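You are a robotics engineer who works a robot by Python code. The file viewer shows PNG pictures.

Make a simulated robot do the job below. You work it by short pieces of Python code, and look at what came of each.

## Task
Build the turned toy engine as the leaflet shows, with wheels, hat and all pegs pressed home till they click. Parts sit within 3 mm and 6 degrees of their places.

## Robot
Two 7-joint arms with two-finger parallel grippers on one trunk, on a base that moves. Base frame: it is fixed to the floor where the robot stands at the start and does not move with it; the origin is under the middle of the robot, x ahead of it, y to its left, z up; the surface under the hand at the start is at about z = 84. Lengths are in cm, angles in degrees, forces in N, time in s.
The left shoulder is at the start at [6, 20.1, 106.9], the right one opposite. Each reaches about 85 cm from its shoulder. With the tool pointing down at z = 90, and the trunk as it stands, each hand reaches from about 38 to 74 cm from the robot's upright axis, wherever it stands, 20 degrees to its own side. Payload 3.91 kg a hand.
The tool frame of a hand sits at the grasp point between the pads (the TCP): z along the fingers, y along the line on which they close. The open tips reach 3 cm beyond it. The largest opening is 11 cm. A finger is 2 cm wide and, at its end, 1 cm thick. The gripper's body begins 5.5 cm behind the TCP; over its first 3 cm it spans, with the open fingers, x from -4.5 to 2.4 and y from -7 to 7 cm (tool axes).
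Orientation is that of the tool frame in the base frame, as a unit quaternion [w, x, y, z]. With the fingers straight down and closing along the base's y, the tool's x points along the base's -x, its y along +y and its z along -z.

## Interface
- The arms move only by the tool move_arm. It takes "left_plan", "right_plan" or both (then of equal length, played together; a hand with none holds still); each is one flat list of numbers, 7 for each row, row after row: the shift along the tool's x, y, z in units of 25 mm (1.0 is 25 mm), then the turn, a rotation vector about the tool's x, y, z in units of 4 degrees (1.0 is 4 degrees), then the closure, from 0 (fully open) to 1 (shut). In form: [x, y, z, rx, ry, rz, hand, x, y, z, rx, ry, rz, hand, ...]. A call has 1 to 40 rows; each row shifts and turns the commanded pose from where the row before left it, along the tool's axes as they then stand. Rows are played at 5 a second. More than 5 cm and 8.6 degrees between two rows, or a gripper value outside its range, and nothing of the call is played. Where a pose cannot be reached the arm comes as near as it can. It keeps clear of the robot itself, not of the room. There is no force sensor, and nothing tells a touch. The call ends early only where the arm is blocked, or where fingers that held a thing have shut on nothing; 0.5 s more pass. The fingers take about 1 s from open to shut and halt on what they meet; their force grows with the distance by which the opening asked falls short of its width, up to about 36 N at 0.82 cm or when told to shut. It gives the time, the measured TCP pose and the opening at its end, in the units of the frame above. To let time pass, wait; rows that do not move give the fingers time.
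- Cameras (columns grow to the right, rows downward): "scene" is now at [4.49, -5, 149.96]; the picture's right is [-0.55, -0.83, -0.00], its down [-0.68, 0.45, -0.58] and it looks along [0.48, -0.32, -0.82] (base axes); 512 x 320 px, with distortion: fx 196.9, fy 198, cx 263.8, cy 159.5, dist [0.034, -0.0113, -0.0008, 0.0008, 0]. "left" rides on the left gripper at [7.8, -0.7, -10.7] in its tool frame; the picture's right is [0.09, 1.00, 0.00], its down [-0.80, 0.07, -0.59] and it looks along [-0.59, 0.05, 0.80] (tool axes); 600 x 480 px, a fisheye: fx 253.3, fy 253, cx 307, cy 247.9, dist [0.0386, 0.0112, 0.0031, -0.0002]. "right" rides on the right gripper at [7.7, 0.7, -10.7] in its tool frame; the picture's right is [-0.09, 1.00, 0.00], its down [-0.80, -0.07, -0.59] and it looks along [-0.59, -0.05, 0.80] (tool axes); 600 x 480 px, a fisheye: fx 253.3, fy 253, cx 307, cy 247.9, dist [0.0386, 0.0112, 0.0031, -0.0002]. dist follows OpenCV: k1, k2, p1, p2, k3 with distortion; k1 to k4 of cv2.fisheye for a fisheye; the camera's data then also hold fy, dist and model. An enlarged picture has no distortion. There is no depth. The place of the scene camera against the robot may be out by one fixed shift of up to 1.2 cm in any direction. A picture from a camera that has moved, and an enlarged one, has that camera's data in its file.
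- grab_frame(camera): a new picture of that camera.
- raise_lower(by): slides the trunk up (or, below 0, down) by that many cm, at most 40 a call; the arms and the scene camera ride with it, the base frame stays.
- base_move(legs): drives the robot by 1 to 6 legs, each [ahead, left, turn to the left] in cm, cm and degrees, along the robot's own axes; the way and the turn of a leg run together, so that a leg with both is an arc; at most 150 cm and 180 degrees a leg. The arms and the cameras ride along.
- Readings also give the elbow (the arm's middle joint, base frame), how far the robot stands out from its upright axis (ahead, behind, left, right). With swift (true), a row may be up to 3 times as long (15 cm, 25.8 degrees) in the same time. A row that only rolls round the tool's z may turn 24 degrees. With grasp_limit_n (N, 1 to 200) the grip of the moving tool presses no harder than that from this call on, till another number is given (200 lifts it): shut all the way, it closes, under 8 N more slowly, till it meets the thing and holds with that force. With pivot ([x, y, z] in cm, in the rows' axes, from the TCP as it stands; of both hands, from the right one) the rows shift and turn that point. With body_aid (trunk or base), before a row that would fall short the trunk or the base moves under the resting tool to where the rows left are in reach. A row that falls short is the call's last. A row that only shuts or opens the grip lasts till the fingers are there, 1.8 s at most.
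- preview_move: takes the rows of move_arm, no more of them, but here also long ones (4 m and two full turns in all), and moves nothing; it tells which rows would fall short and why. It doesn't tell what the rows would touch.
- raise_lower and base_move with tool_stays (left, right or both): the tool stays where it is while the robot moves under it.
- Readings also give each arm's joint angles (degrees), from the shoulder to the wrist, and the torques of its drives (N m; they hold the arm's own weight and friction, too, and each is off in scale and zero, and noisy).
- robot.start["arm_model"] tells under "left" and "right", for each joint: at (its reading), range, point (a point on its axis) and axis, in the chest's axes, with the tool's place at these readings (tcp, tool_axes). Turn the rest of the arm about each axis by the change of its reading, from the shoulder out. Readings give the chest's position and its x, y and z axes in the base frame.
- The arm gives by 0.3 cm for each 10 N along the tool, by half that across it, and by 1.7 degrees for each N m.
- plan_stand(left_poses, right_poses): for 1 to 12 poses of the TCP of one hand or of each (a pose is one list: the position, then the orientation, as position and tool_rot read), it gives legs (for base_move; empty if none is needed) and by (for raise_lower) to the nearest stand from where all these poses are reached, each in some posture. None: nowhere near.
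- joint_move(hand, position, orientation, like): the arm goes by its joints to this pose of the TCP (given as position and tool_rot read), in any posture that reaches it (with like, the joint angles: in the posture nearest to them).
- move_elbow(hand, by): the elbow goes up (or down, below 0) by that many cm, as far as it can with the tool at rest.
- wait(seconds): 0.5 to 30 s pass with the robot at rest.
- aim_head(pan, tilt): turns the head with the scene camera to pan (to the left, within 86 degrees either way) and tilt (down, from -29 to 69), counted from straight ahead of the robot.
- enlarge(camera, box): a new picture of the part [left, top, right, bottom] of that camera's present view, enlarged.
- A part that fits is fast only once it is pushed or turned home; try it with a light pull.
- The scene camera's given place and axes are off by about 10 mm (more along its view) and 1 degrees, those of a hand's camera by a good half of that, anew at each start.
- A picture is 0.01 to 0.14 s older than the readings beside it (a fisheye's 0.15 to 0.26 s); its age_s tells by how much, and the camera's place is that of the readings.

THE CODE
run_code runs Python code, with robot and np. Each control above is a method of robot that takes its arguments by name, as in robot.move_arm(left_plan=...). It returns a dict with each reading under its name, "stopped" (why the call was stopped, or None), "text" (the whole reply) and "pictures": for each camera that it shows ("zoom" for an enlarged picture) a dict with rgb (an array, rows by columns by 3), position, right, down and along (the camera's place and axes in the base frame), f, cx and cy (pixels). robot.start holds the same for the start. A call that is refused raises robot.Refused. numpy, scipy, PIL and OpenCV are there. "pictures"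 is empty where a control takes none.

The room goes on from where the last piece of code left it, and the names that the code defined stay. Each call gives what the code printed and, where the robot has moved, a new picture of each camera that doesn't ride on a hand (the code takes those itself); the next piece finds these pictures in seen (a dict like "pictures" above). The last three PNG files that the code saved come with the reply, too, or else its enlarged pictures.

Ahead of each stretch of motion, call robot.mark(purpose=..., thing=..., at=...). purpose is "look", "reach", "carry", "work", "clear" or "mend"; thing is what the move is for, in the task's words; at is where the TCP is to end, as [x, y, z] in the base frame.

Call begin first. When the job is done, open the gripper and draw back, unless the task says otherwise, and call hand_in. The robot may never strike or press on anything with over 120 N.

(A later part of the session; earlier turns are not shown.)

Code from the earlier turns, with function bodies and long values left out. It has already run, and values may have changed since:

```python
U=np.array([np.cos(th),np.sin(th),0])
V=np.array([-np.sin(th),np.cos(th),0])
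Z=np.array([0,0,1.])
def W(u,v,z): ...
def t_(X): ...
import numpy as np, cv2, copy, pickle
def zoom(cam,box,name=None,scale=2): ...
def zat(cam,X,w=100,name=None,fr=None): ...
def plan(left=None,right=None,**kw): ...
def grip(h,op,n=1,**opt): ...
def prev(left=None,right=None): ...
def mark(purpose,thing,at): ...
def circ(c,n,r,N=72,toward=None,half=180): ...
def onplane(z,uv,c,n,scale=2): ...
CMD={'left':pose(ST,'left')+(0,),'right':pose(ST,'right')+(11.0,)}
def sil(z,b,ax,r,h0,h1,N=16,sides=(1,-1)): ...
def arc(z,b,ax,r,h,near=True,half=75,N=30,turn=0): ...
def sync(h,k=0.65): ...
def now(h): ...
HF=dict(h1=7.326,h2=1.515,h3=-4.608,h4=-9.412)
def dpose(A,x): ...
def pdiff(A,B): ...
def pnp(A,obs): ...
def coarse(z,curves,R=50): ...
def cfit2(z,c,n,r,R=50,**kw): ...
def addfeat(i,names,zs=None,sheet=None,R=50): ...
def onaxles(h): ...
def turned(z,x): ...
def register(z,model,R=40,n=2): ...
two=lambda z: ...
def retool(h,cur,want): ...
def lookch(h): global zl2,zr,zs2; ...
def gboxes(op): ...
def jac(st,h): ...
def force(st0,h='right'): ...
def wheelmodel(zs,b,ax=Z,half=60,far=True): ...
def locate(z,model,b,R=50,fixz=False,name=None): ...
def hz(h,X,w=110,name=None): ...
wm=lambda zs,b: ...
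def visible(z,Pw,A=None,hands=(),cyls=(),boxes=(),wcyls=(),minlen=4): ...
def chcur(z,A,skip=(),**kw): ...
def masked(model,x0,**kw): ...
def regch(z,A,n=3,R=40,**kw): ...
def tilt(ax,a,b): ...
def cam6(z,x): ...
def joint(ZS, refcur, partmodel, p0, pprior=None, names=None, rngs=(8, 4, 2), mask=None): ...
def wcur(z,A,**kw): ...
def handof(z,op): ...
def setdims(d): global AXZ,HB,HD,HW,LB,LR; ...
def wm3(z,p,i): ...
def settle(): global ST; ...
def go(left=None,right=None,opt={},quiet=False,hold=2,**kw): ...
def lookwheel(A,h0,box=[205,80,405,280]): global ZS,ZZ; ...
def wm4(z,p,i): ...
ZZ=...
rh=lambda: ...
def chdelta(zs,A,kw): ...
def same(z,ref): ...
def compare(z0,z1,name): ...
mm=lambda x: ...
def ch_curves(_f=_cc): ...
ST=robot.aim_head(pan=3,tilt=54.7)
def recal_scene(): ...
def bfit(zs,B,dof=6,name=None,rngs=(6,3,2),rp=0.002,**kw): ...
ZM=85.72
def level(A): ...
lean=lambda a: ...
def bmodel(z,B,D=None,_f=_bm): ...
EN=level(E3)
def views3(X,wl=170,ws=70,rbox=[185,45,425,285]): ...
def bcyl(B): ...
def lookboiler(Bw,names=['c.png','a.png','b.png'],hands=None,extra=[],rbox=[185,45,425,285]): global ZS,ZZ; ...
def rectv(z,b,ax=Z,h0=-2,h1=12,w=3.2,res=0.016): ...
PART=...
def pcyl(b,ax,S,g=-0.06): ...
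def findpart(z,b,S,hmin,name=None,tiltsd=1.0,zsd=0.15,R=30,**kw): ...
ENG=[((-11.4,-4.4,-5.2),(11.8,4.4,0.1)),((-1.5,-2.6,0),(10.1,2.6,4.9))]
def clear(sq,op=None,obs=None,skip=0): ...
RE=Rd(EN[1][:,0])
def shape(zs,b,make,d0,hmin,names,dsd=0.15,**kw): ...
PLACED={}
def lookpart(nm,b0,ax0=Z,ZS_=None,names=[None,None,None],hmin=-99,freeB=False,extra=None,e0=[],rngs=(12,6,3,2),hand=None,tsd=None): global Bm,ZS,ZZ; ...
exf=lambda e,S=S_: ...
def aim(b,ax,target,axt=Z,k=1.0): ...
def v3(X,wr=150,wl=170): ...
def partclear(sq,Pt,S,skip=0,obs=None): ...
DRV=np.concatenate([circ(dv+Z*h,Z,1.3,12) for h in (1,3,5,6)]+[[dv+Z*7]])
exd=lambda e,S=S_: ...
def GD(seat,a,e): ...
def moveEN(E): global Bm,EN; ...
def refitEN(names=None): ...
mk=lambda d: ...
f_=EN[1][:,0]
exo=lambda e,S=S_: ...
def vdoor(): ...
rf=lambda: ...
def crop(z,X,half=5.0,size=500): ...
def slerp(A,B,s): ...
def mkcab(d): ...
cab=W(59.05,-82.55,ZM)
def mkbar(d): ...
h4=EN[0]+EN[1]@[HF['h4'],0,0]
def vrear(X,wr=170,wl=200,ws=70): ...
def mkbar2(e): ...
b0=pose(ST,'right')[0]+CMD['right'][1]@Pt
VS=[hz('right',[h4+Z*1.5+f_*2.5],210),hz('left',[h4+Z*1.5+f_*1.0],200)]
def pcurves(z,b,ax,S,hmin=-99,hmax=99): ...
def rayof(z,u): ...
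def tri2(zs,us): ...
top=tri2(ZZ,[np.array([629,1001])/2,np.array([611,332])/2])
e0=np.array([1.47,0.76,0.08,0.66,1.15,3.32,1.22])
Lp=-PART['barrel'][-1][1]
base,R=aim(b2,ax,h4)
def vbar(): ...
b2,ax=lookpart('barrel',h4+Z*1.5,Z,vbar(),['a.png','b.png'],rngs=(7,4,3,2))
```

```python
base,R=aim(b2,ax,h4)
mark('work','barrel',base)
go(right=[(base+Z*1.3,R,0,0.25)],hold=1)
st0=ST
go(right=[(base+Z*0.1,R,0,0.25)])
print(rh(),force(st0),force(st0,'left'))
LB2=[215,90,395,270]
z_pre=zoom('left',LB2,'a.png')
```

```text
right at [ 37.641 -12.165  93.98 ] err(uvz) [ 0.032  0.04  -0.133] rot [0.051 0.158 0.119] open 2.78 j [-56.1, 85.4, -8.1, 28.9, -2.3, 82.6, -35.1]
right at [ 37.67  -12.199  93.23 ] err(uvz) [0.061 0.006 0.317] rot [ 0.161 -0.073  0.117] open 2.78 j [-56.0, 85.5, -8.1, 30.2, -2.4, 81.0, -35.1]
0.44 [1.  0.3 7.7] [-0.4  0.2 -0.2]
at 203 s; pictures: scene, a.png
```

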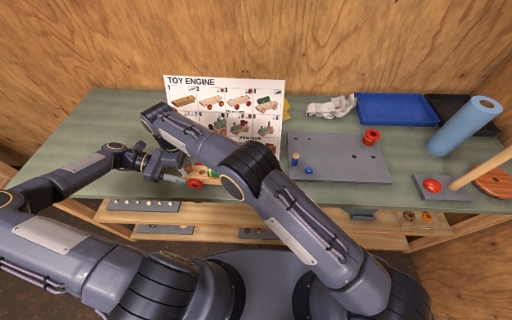

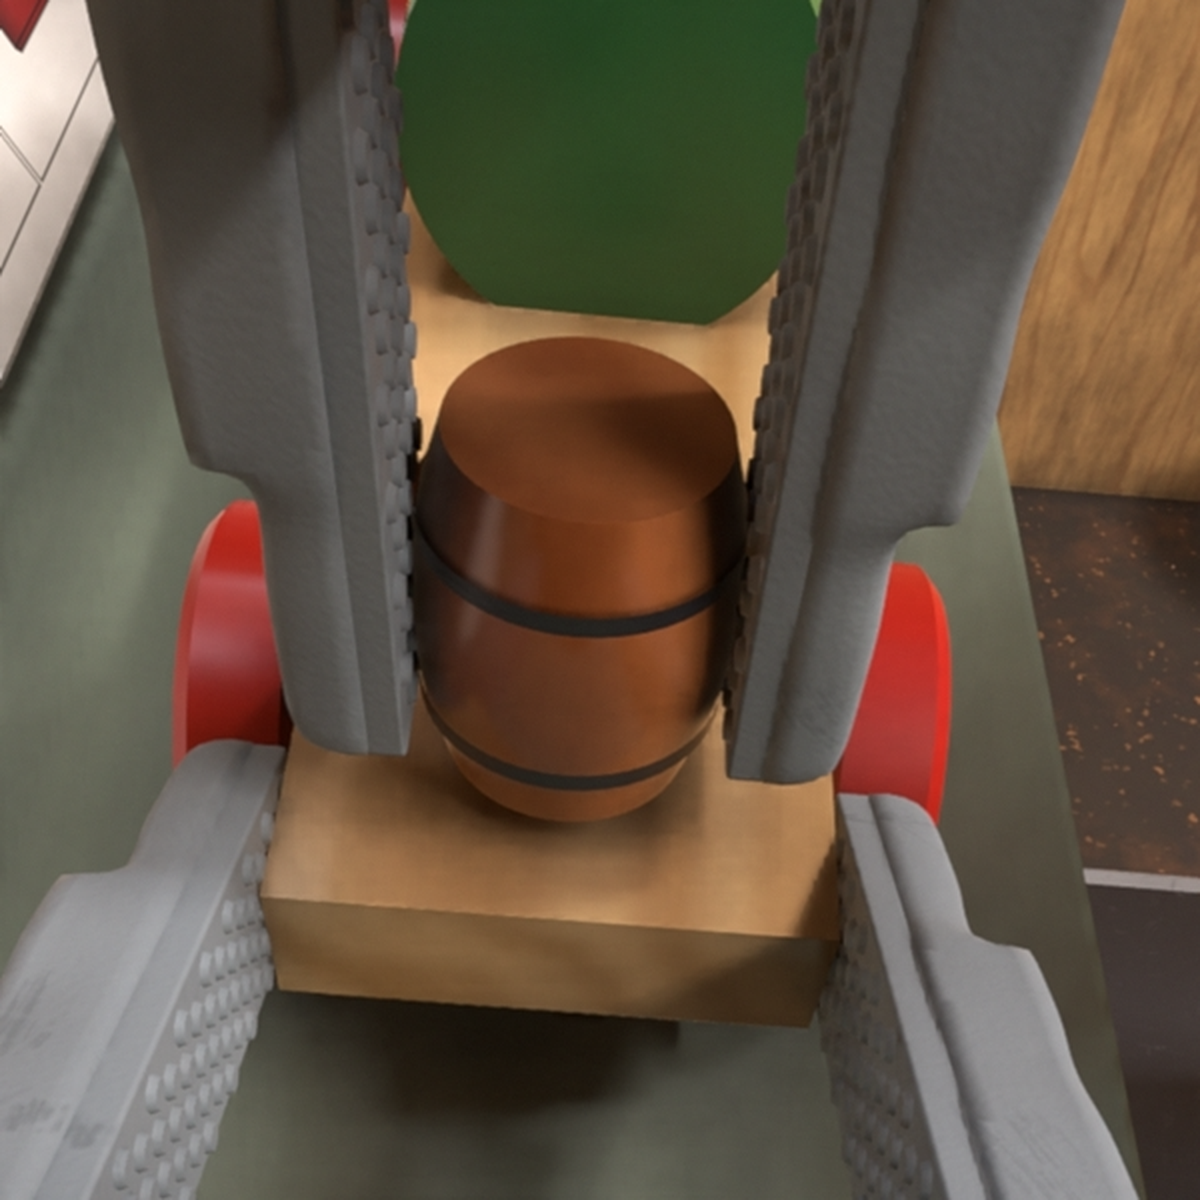

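```python
b3,ax3=lookpart('barrel',h4+Z*0.45,Z,vbar(),[None,'b.png'],rngs=(7,4,3,2),hmin=-0.01)
```

```text
fit n 570 / 577 median px 0.17
  right [ 0.153 -0.123  0.418] [-0.8 -1.1 -0.9]
  left [0.035 0.038 0.059] [-1.1  0.3  2.7]
barrel seat in engine frame [-9.367 -0.004  0.484] axis [ 0.57 -0.21 -0.  ] vs kin [-0.004 -0.01   0.034] extra []
 boiler holes [array([0.002, 0.005, 0.   ]), array([ 0.002, -0.028,  0.   ])]
at 203 s; pictures: b.png
```

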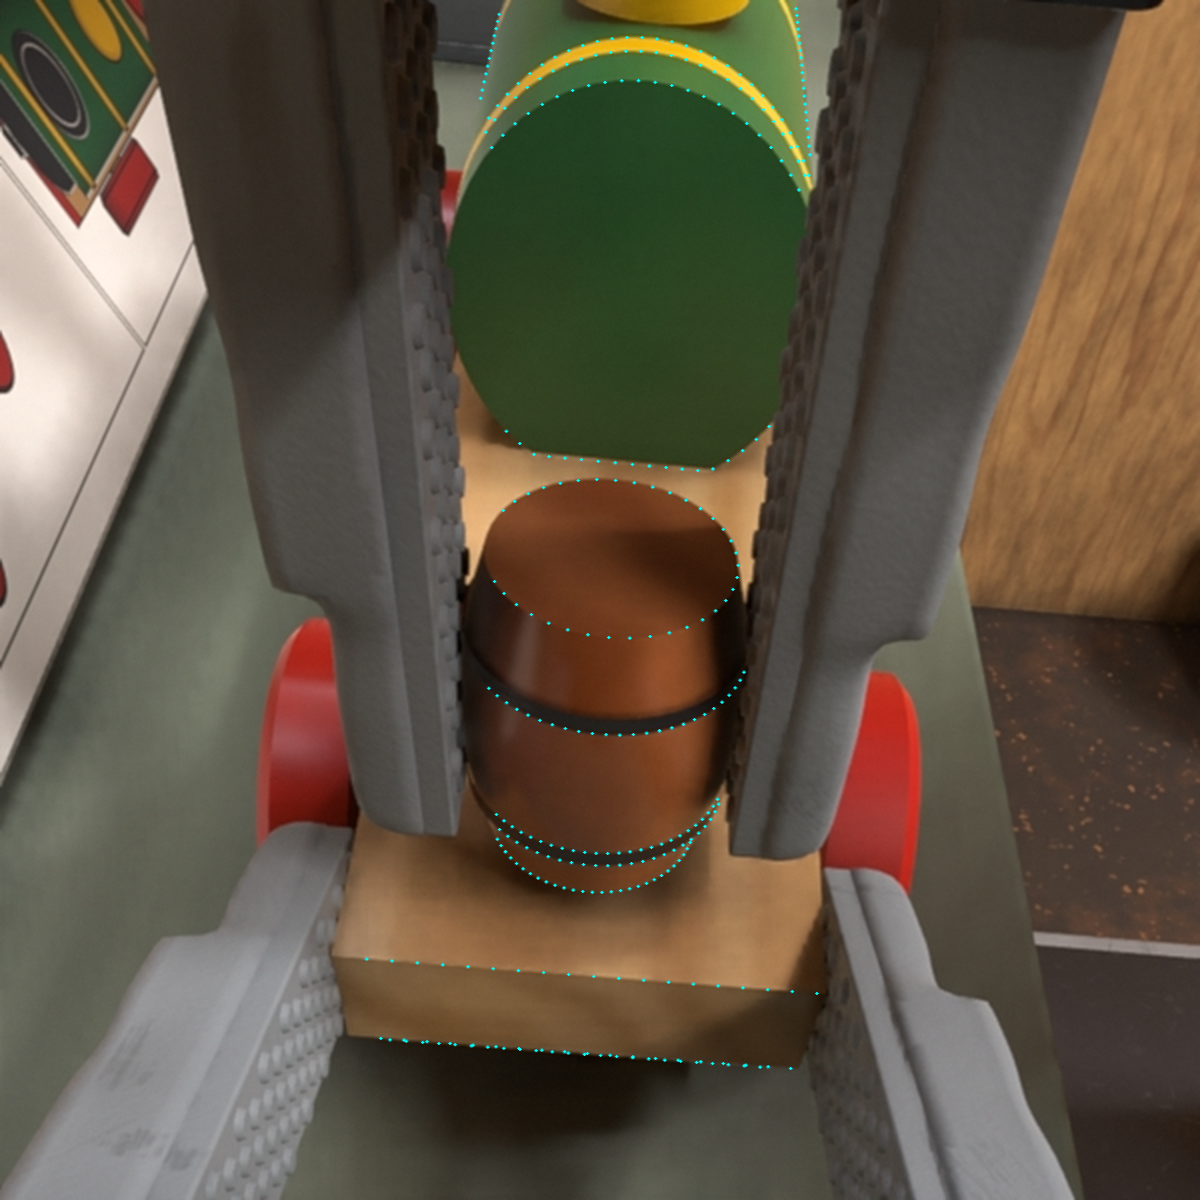

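```python
L0=CMD['left']
go(left=[(L0[0]+Z*0.1,L0[1],0,0.025)],right=[(base-Z*0.9,R,0,0.25)])
print(rh(),force(st0),force(st0,'left'))
z_press=zoom('left',LB2)
b3,ax3=lookpart('barrel',h4+Z*max(rh(),0),Z,vbar(),[None,'b.png'],rngs=(10,6,3,2),hmin=-0.01)
compare(z_pre,z_press,'a.png')
```

```text
left at [37.514 -9.301 89.21 ] err(uvz) [-0.208  0.081 -0.104] rot [-0.282  0.135 -0.002] open 5.59 j [72.3, 60.6, 50.5, 81.4, -2.1, 79.3, 61.0]
right at [ 37.641 -12.165  92.75 ] err(uvz) [0.032 0.04  0.837] rot [ 0.089 -0.162  0.027] open 2.78 j [-55.9, 86.1, -8.1, 30.0, -2.5, 80.6, -35.0]
-0.04 [-0.1 -2.3 17.4] [ 0.7  2.2 -5.5]
fit n 461 / 468 median px 0.19
  right [ 0.158 -0.12   0.92 ] [-1.2 -2.  -0.2]
  left [ 0.03  -0.003 -0.044] [-3.1 -0.4  2.6]
barrel seat in engine frame [-9.368 -0.003 -0.006] axis [ 0.31  0.21 -0.  ] vs kin [-0.003 -0.01  -0.006] extra []
 boiler holes [array([0.004, 0.005, 0.   ]), array([ 0.004, -0.027,  0.   ])]
at 205 s; pictures: scene, b.png, a.png
```

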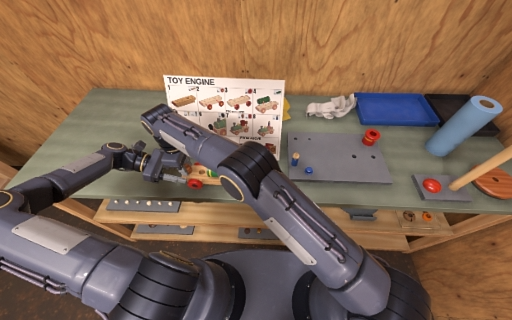

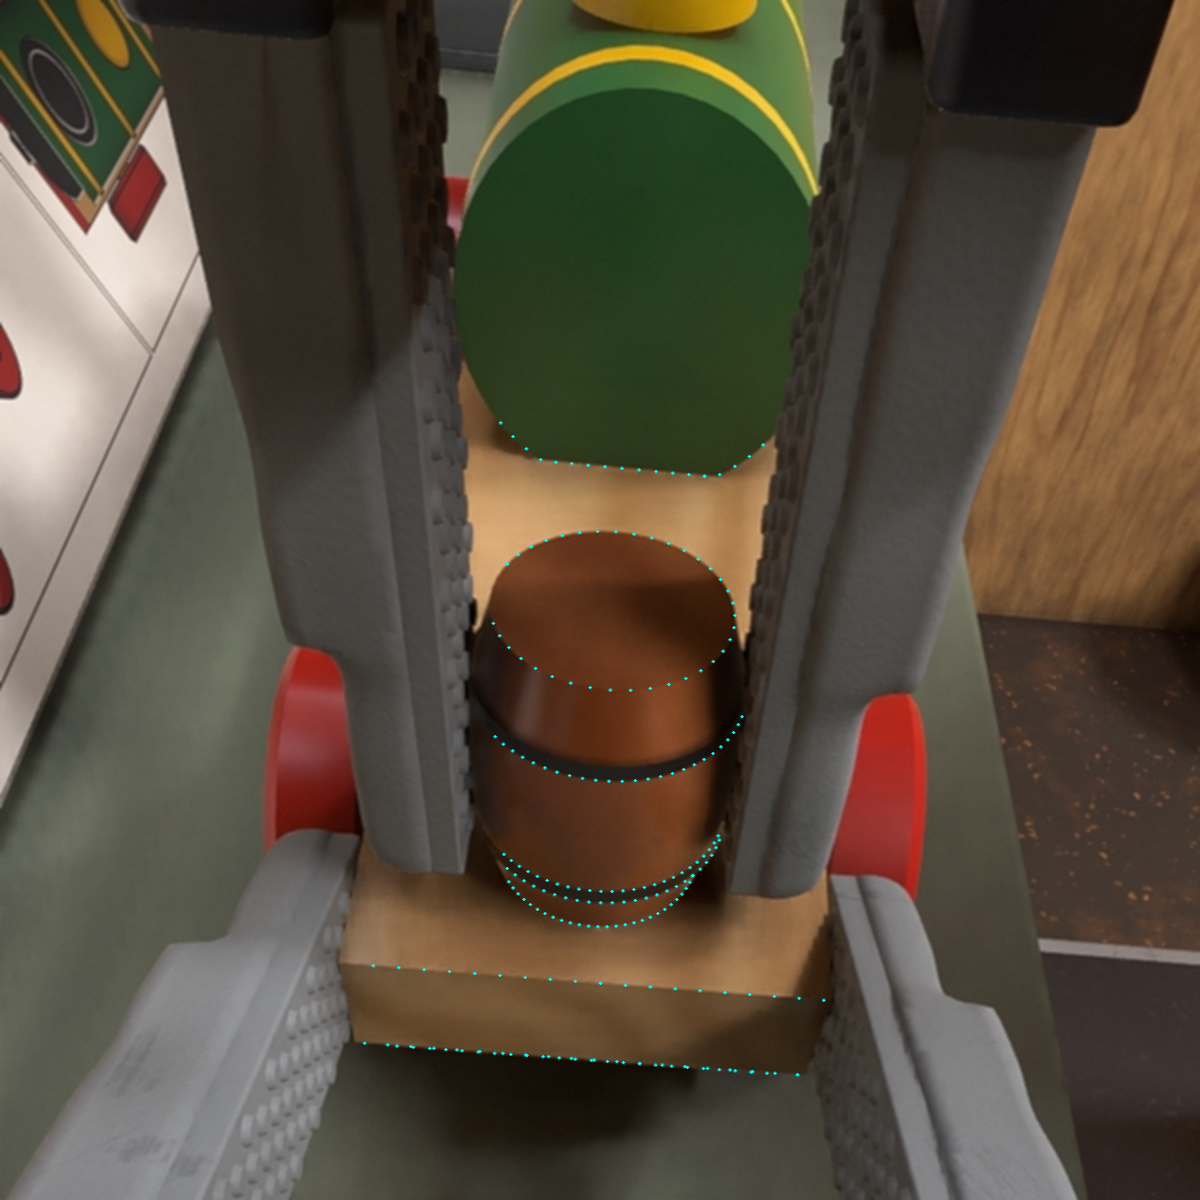

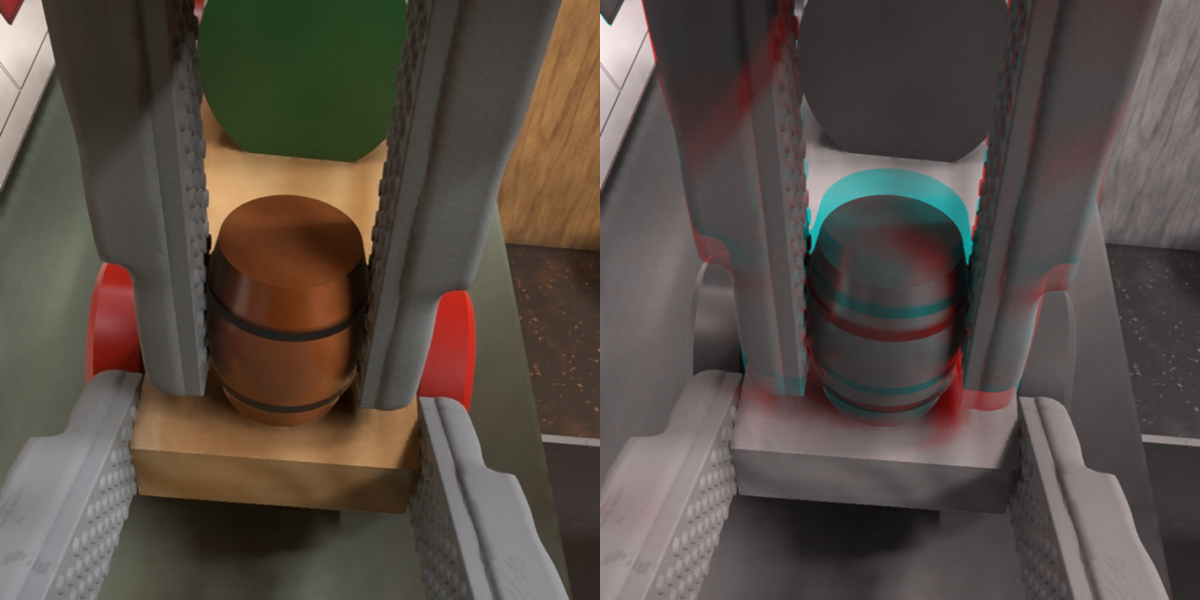

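```python
go(left=[(L0[0],L0[1],0,0.03)],right=[(base+Z*0.45,R,0,0.35)])
print(rh(),force(st0),force(st0,'left'))
z_pull=zoom('left',LB2)
compare(z_press,z_pull,'a.png')
b3,ax3=lookpart('barrel',h4,Z,vbar(),[None,None],rngs=(12,6,3,2),hmin=-0.01)
```

```text
left at [37.505 -9.303 89.32 ] err(uvz) [-0.218  0.078  0.106] rot [0.017 0.104 0.043] open 5.59 j [72.4, 60.1, 50.6, 81.9, -2.1, 79.0, 61.0]
right at [ 37.682 -12.165  92.88 ] err(uvz) [ 0.073  0.04  -0.383] rot [-0.11   0.139  0.12 ] open 2.78 j [-56.0, 85.7, -8.0, 30.5, -2.5, 80.6, -35.0]
0.08 [ 2.9  0.5 -8.2] [-1.1 -1.   3.2]
fit n 577 / 584 median px 0.19
  right [ 0.169 -0.036 -0.357] [ 3.7 -1.9 -0.1]
  left [0.036 0.073 0.058] [0.6 0.4 3.3]
barrel seat in engine frame [-9.384 -0.002  0.02 ] axis [-0.08  0.29 -0.  ] vs kin [-0.002  0.006  0.02 ] extra []
 boiler holes [array([0.012, 0.004, 0.   ]), array([ 0.012, -0.028,  0.   ])]
at 207 s; pictures: scene, a.png
```

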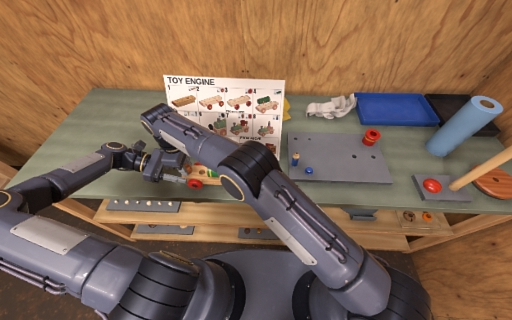

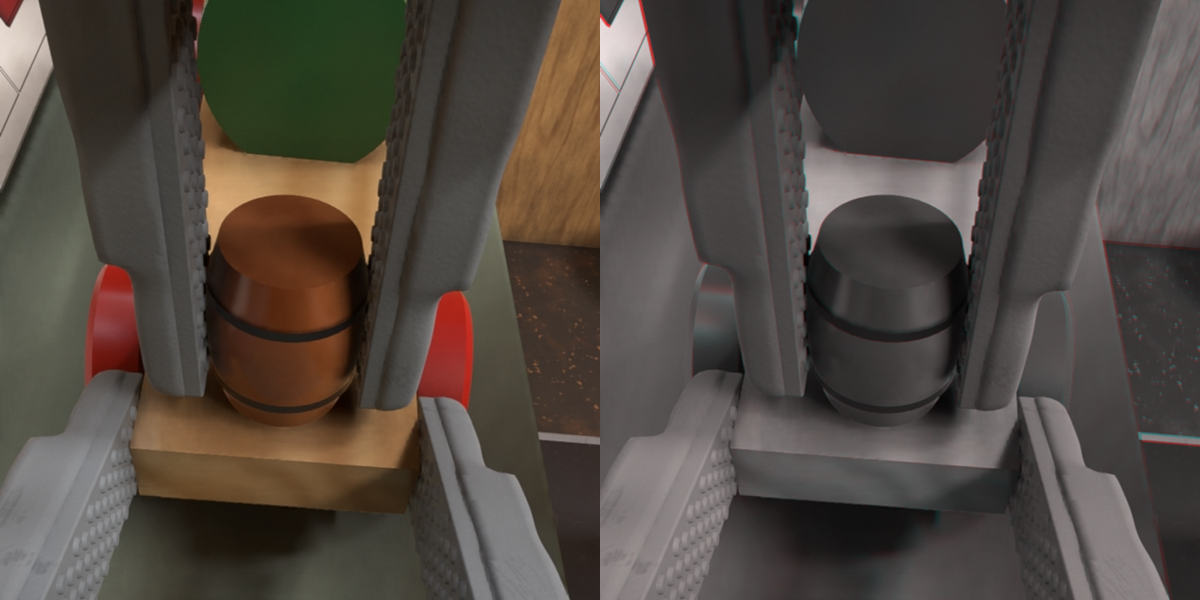

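```python
PLACED['barrel']=(h4.copy(),Z.copy())
ENG.append(((HF['h4']-1.5,-1.5,0),(HF['h4']+1.5,1.5,3.45)))
cmd0=dict(CMD); CMD['right']=(base-Z*0.03,R,3.9)
wp=[(base+Z*3.2+f_*0.2,R,4.0,1.6),(W(37.6,-18,102),RE,4.6),(W(37.8,-30,104),RE,5.4),(W(43,-52,102.5),RE,6.4),(cab+Z*11+V*4-U*2,RE,7.2),(cab+Z*9.0,RE,7.2,2)]
sq=plan(right=wp); c=clear(sq,obs=DRV); c=clear(sq,obs=DRV,skip=4); prev(right=sq['right']); CMD.update(cmd0)
assert c['eng']>1 and c['leaf']>3
mark('clear','barrel',wp[0][0])
go(right=[(base-Z*0.03,R,0,0.5)],hold=0)
grip('right',3.9)
mark('reach','cab',wp[-1][0])
go(right=wp)
sync('right',0.5)
zcab=hz('right',[cab+Z*2.8],150,'a.png'); zsc=zat('scene',[cab+Z*2.5],52,'b.png')
zat('scene',[EN[0]+EN[1]@[0,0,2]],76,'c.png')
```

```text
28 {'leaf': 9.07, 'left': 0.44, 'eng': 0.26, 'low': 90.02, 'obs': 6.72}
24 {'leaf': 9.19, 'left': 8.03, 'eng': 2.45, 'low': 91.72, 'obs': 6.72}
every row is in reach
right at [ 37.653 -12.09   92.84 ] err(uvz) [0.044 0.115 0.057] rot [-0.11   0.139  0.12 ] open 2.78 j [-55.9, 86.0, -8.0, 30.0, -2.5, 80.9, -35.0]
right at [ 37.559 -12.206  92.77 ] err(uvz) [-0.05  -0.001 -0.013] rot [-0.13   0.299  0.121] open 3.85 j [-55.9, 85.9, -7.9, 30.4, -2.5, 80.7, -35.0]
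right at [ 59.081 -82.364  94.69 ] err(uvz) [ 0.031  0.186 -0.03 ] rot [0.161 0.02  0.278] open 7.19 j [8.8, 58.0, -18.2, 39.6, -3.5, 77.3, -107.6]
at 215 s; pictures: scene, a.png, b.png, c.png
```

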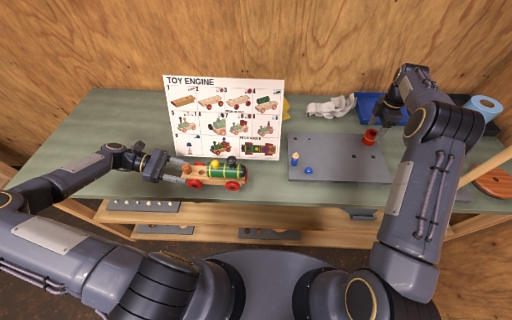

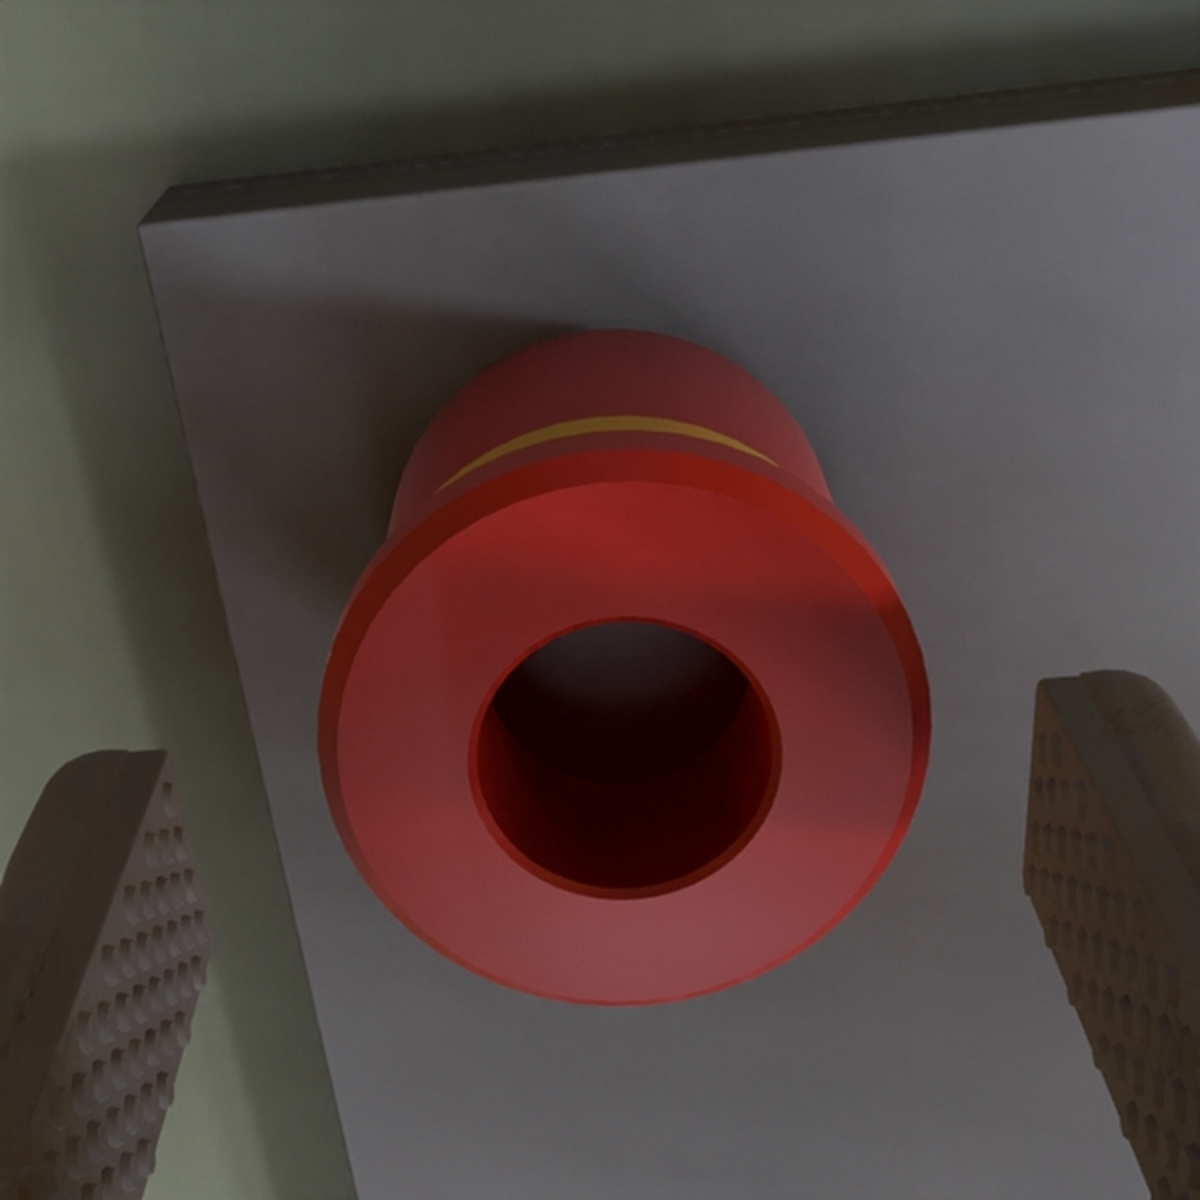

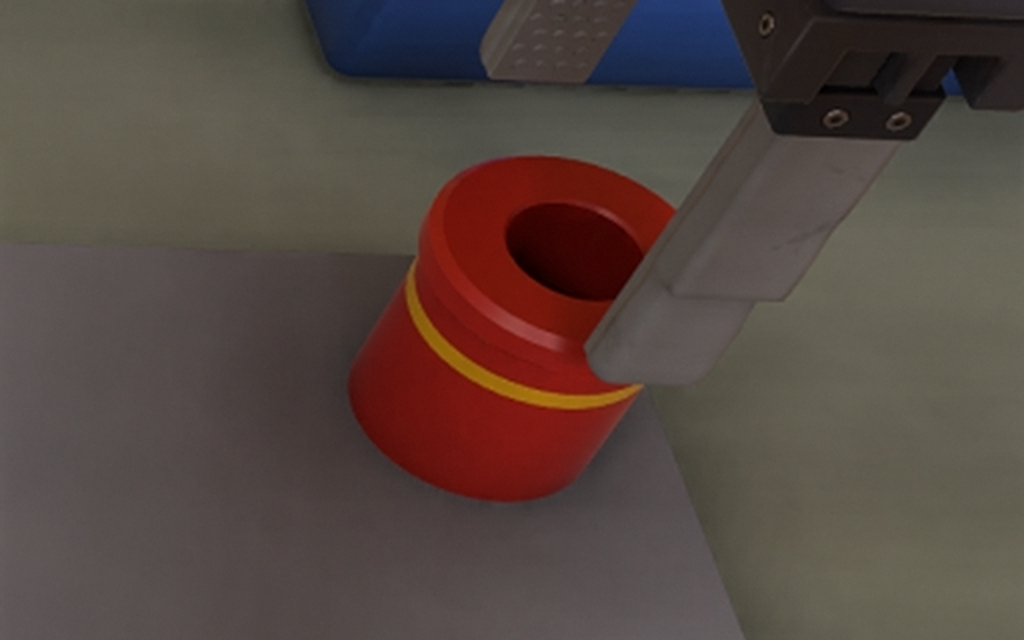

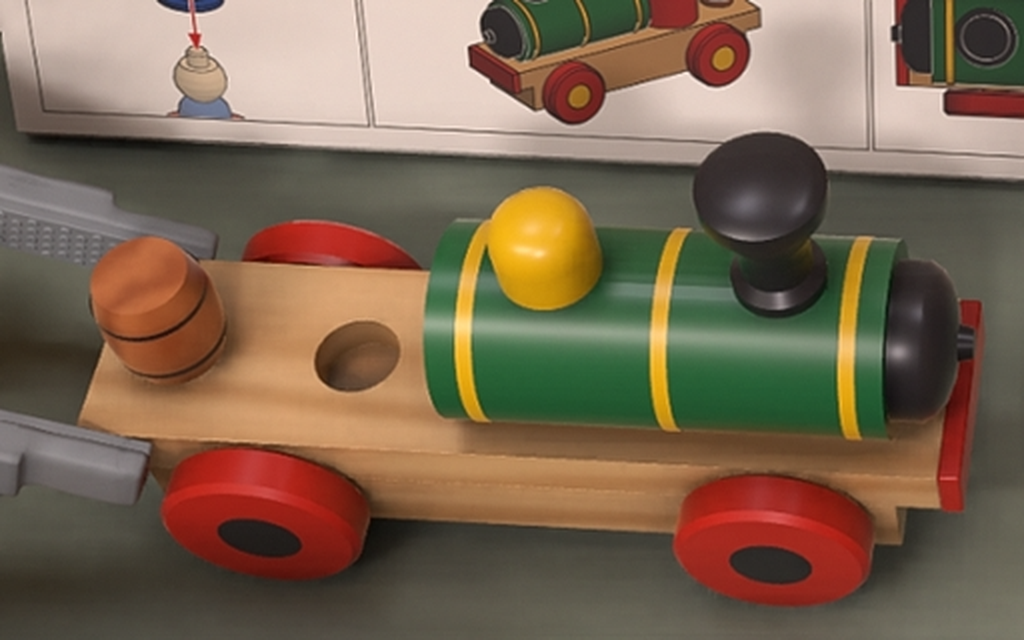

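```python
def mkcab(d):
    rb,rr,H,rh_,hb,wb,rt=d[:7]
    return [(rb,0,H-0.85,'sn'),(rb+0.03,hb-wb,hb+wb,'nu'),(rr,H-0.8,H-0.22,'sf'),(rh_,H-0.2,H,'c'),(rt,H-0.2,H,'c'),(rt,H-0.25,H,'')]
c=onplane(zcab,np.array([625,755])/2,cab+Z*5.0,Z,1); print(t_(c))
cb,Sc=shape([zcab,zsc],np.r_[c[:2],ZM],mkcab,[2.5,2.76,5.0,1.36,3.2,0.19,2.55],-1,'a.png',hands=[now('right')])
print(t_(cb))
# depth of the top hole from its floor edge
for d in (1.5,2.0,2.5,3.0):
    X=onplane(zcab,np.array([622,781])/2,cb+Z*(Sc[3][2]-d),Z,1); print(d,np.linalg.norm((X-cb)[:2]).round(2))
for u in [(478,765),(771,745),(628,887)]:
    X=onplane(zcab,np.array(u)/2,cb+Z*(Sc[3][2]-0.1),Z,1); print(np.linalg.norm((X-cb)[:2]).round(3))
o=refitEN()
```

```text
[ 58.856 -82.524  90.72 ]
fit n 441 / 451 median px 0.27
[ 0.3 -1.9] [2.526 2.812 5.031 1.43  3.258 0.206 2.617]
[ 58.871 -82.438  85.72 ]
1.5 0.95
2.0 1.21
2.5 1.48
3.0 1.74
1.339
1.351
1.355
fit n 110 / 110 median px 0.12
left (array([ 0.013,  0.01 , -0.007]), array([-0.03,  0.1 ,  0.17]))
fit n 180 / 181 median px 0.14
scene (array([-0.009, -0.07 ,  0.071]), array([-0.08, -0.34, -0.01]))
at 215 s; pictures: a.png
```

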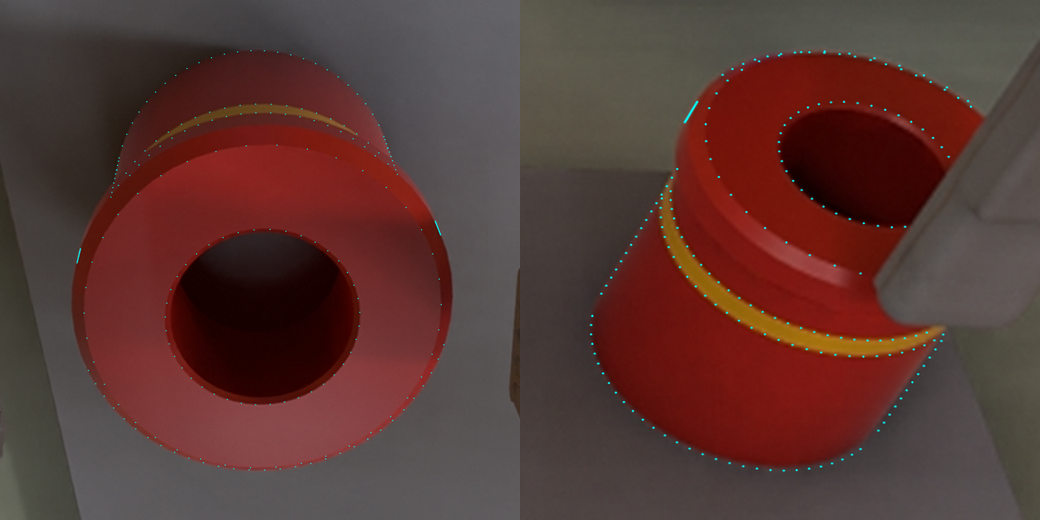

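```python
DC=[2.526,2.812,5.031,1.43,3.258,0.206,2.617]
def mkcab2(d):
    return mkcab(d)+[(1.09,-1.25,0,'')]
PART['cab']=mkcab2(DC)
G=cb+Z*5.9
mark('reach','cab',G)
go(right=[(G,RE,6.8,1.2)],hold=0)
grip('right',0,n=2)
assert 5.2<ST['right_opening']<5.8
z=hz('right',[cb+Z*3],180)
b1,ax1=findpart(z,cb,PART['cab'],-0.01,'a.png',hands=[now('right')])
Pt=CMD['right'][1].T@(b1-CMD['right'][0]); At=CMD['right'][1].T@ax1; print(Pt,At)
h3=EN[0]+EN[1]@[HF['h3'],0,0]
KC=-f_*0.2-EN[1][:,1]*0.12-Z*0.1
E=h3+Z*2.0-RE@Pt+KC-f_*0.05
wp=[(G+Z*2.2,RE,0,0.8),(G+Z*6+V*1.5,RE,0,2.2),(W(43,-52,106.3),RE,0),(W(37.7,-31,108),RE,0),(E+Z*9.0+f_*3.2,RE,0),(E+Z*5.0,RE,0,2.2),(E,RE,0,1.1)]
sq=plan(right=wp); clear(sq,op=5.6,obs=DRV); partclear(sq,Pt,PART['cab'],obs=DRV); prev(right=sq['right'])
```

```text
right at [ 58.928 -82.412  91.55 ] err(uvz) [ 0.056  0.026 -0.07 ] rot [ 0.141  0.18  -0.204] open 6.88 j [9.7, 59.8, -17.9, 41.8, -3.6, 73.2, -107.1]
right at [ 58.976 -82.4    91.6  ] err(uvz) [ 0.105  0.038 -0.02 ] rot [-0.09   0.071 -0.295] open 5.45 j [9.7, 60.0, -18.0, 41.4, -3.7, 73.5, -107.0]
fit n 213 / 218 median px 0.18
found [ 58.873 -82.475  85.791] moved [ 0.002 -0.037  0.071] tilt [0.1  0.04]
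[ 0.037 -0.002  5.829] [-0.001 -0.002 -1.   ]
34 {'leaf': 10.18, 'left': 5.92, 'eng': 2.36, 'low': 88.77, 'obs': 10.26}
part to engine [48.8 48.8 48.9 48.7 48.4 47.2 45.  42.1 38.9 35.7 32.5 29.3 26.1 23.1 20.1 17.2 14.4 11.8  9.2  6.2  4.   2.3  2.   2.   2.4  1.7  1.6  2.   1.1  0.8  0.5
  0.5  0.5  0.5] leaf 9.9 obs 6.3
every row is in reach
at 218 s; pictures: scene, a.png
```

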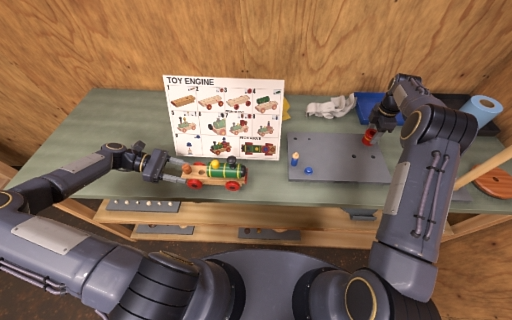

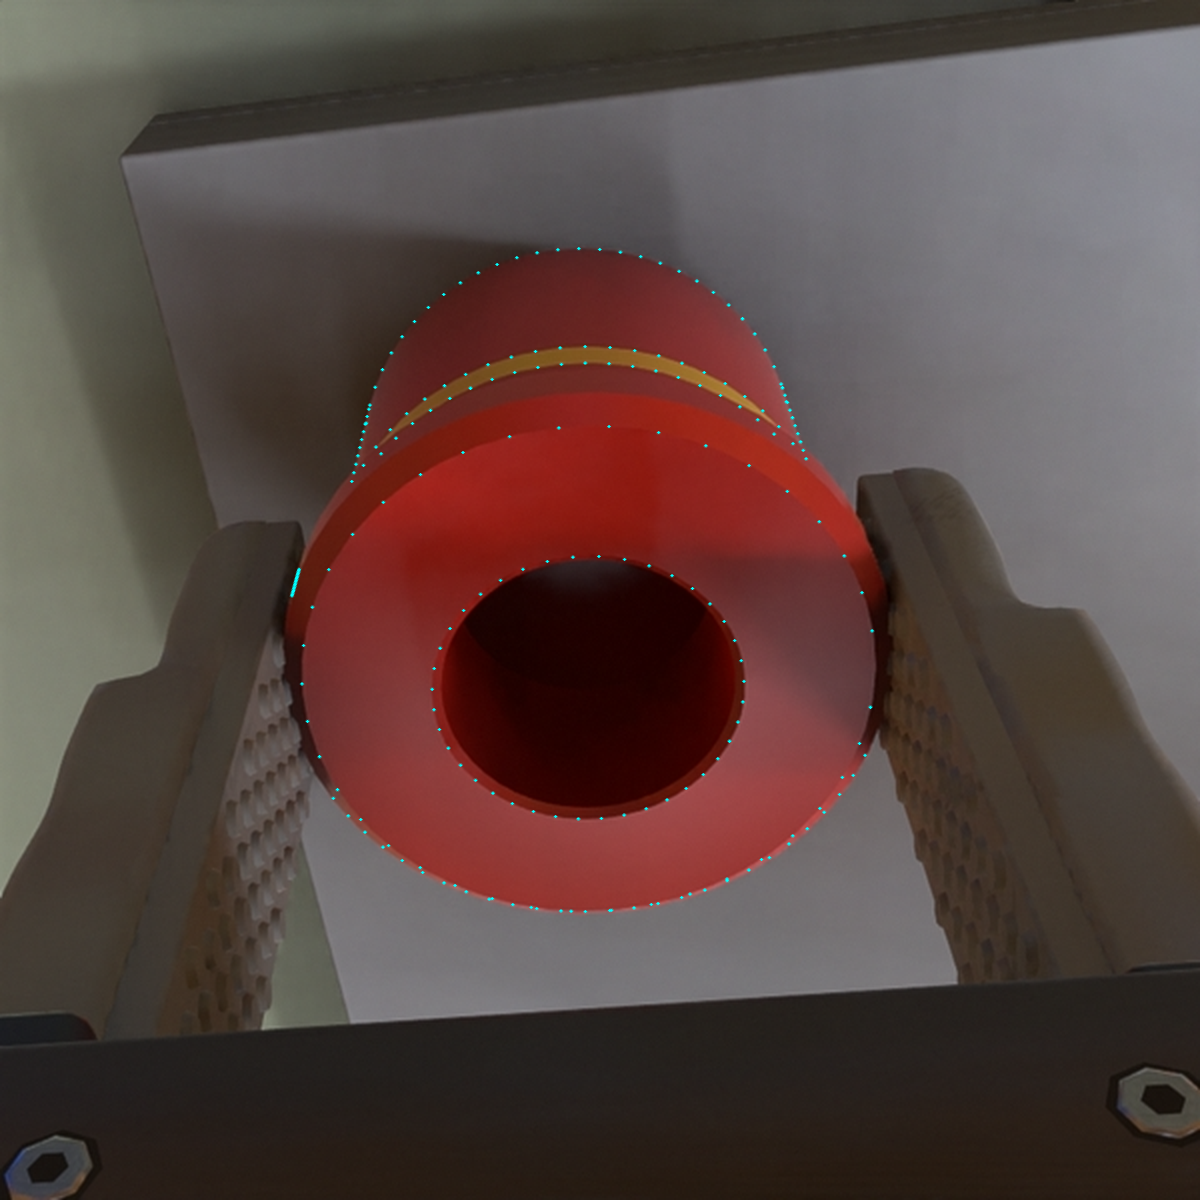

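```python
E1=E+Z*3.5
wp=[(G+Z*2.2,RE,0,0.8),(G+Z*6+V*1.5,RE,0,2.2),(W(43,-52,106.3),RE,0),(W(37.7,-31,108),RE,0),(E+Z*9.2+f_*3.2,RE,0),(E+Z*5.5+f_*0.2,RE,0,2.2),(E1,RE,0,1.3)]
sq=plan(right=wp); partclear(sq,Pt,PART['cab'],obs=DRV,skip=18)
mark('carry','cab',E-Z*2)
go(right=wp)
b0=CMD['right'][0]+CMD['right'][1]@Pt-KC
def vcab(h): return [hz('right',[h3+Z*(h+2)+f_*3.0],260),hz('left',[h3+Z*(h*0.55+1.6)-f_*2.0],280)]
VS=vcab(5.5)
b2,ax=lookpart('cab',b0,Z,VS,['a.png','b.png'],hmin=-0.01)
zat('scene',[h3+Z*3],70,'c.png')
print('seat-hole',EN[1].T@(b2-h3))
```

```text
part to engine [7.8 5.  2.8 2.2 1.8 2.9 1.9 1.9 1.8 1.6 1.1 0.9] leaf 11.7 obs 12.6
right at [ 37.769 -16.895 100.22 ] err(uvz) [ 0.141  0.133 -0.073] rot [-0.02   0.161 -0.204] open 5.45 j [-56.7, 71.5, -10.1, 44.5, -2.5, 80.2, -37.0]
fit n 723 / 731 median px 0.24
  right [ 0.227 -0.106 -0.049] [-0.4 -3.9  3.8]
  left [-0.047  0.143  0.065] [ 4.1 -1.4  1.6]
cab seat in engine frame [-4.698  0.167  5.405] axis [-0.06  0.06 -0.  ] vs kin [ 0.167  0.073 -0.095] extra []
 boiler holes [array([0.145, 0.008, 0.   ]), array([ 0.145, -0.025,  0.   ])]
seat-hole [-0.123  0.167  5.405]
at 225 s; pictures: scene, a.png, b.png, c.png
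```

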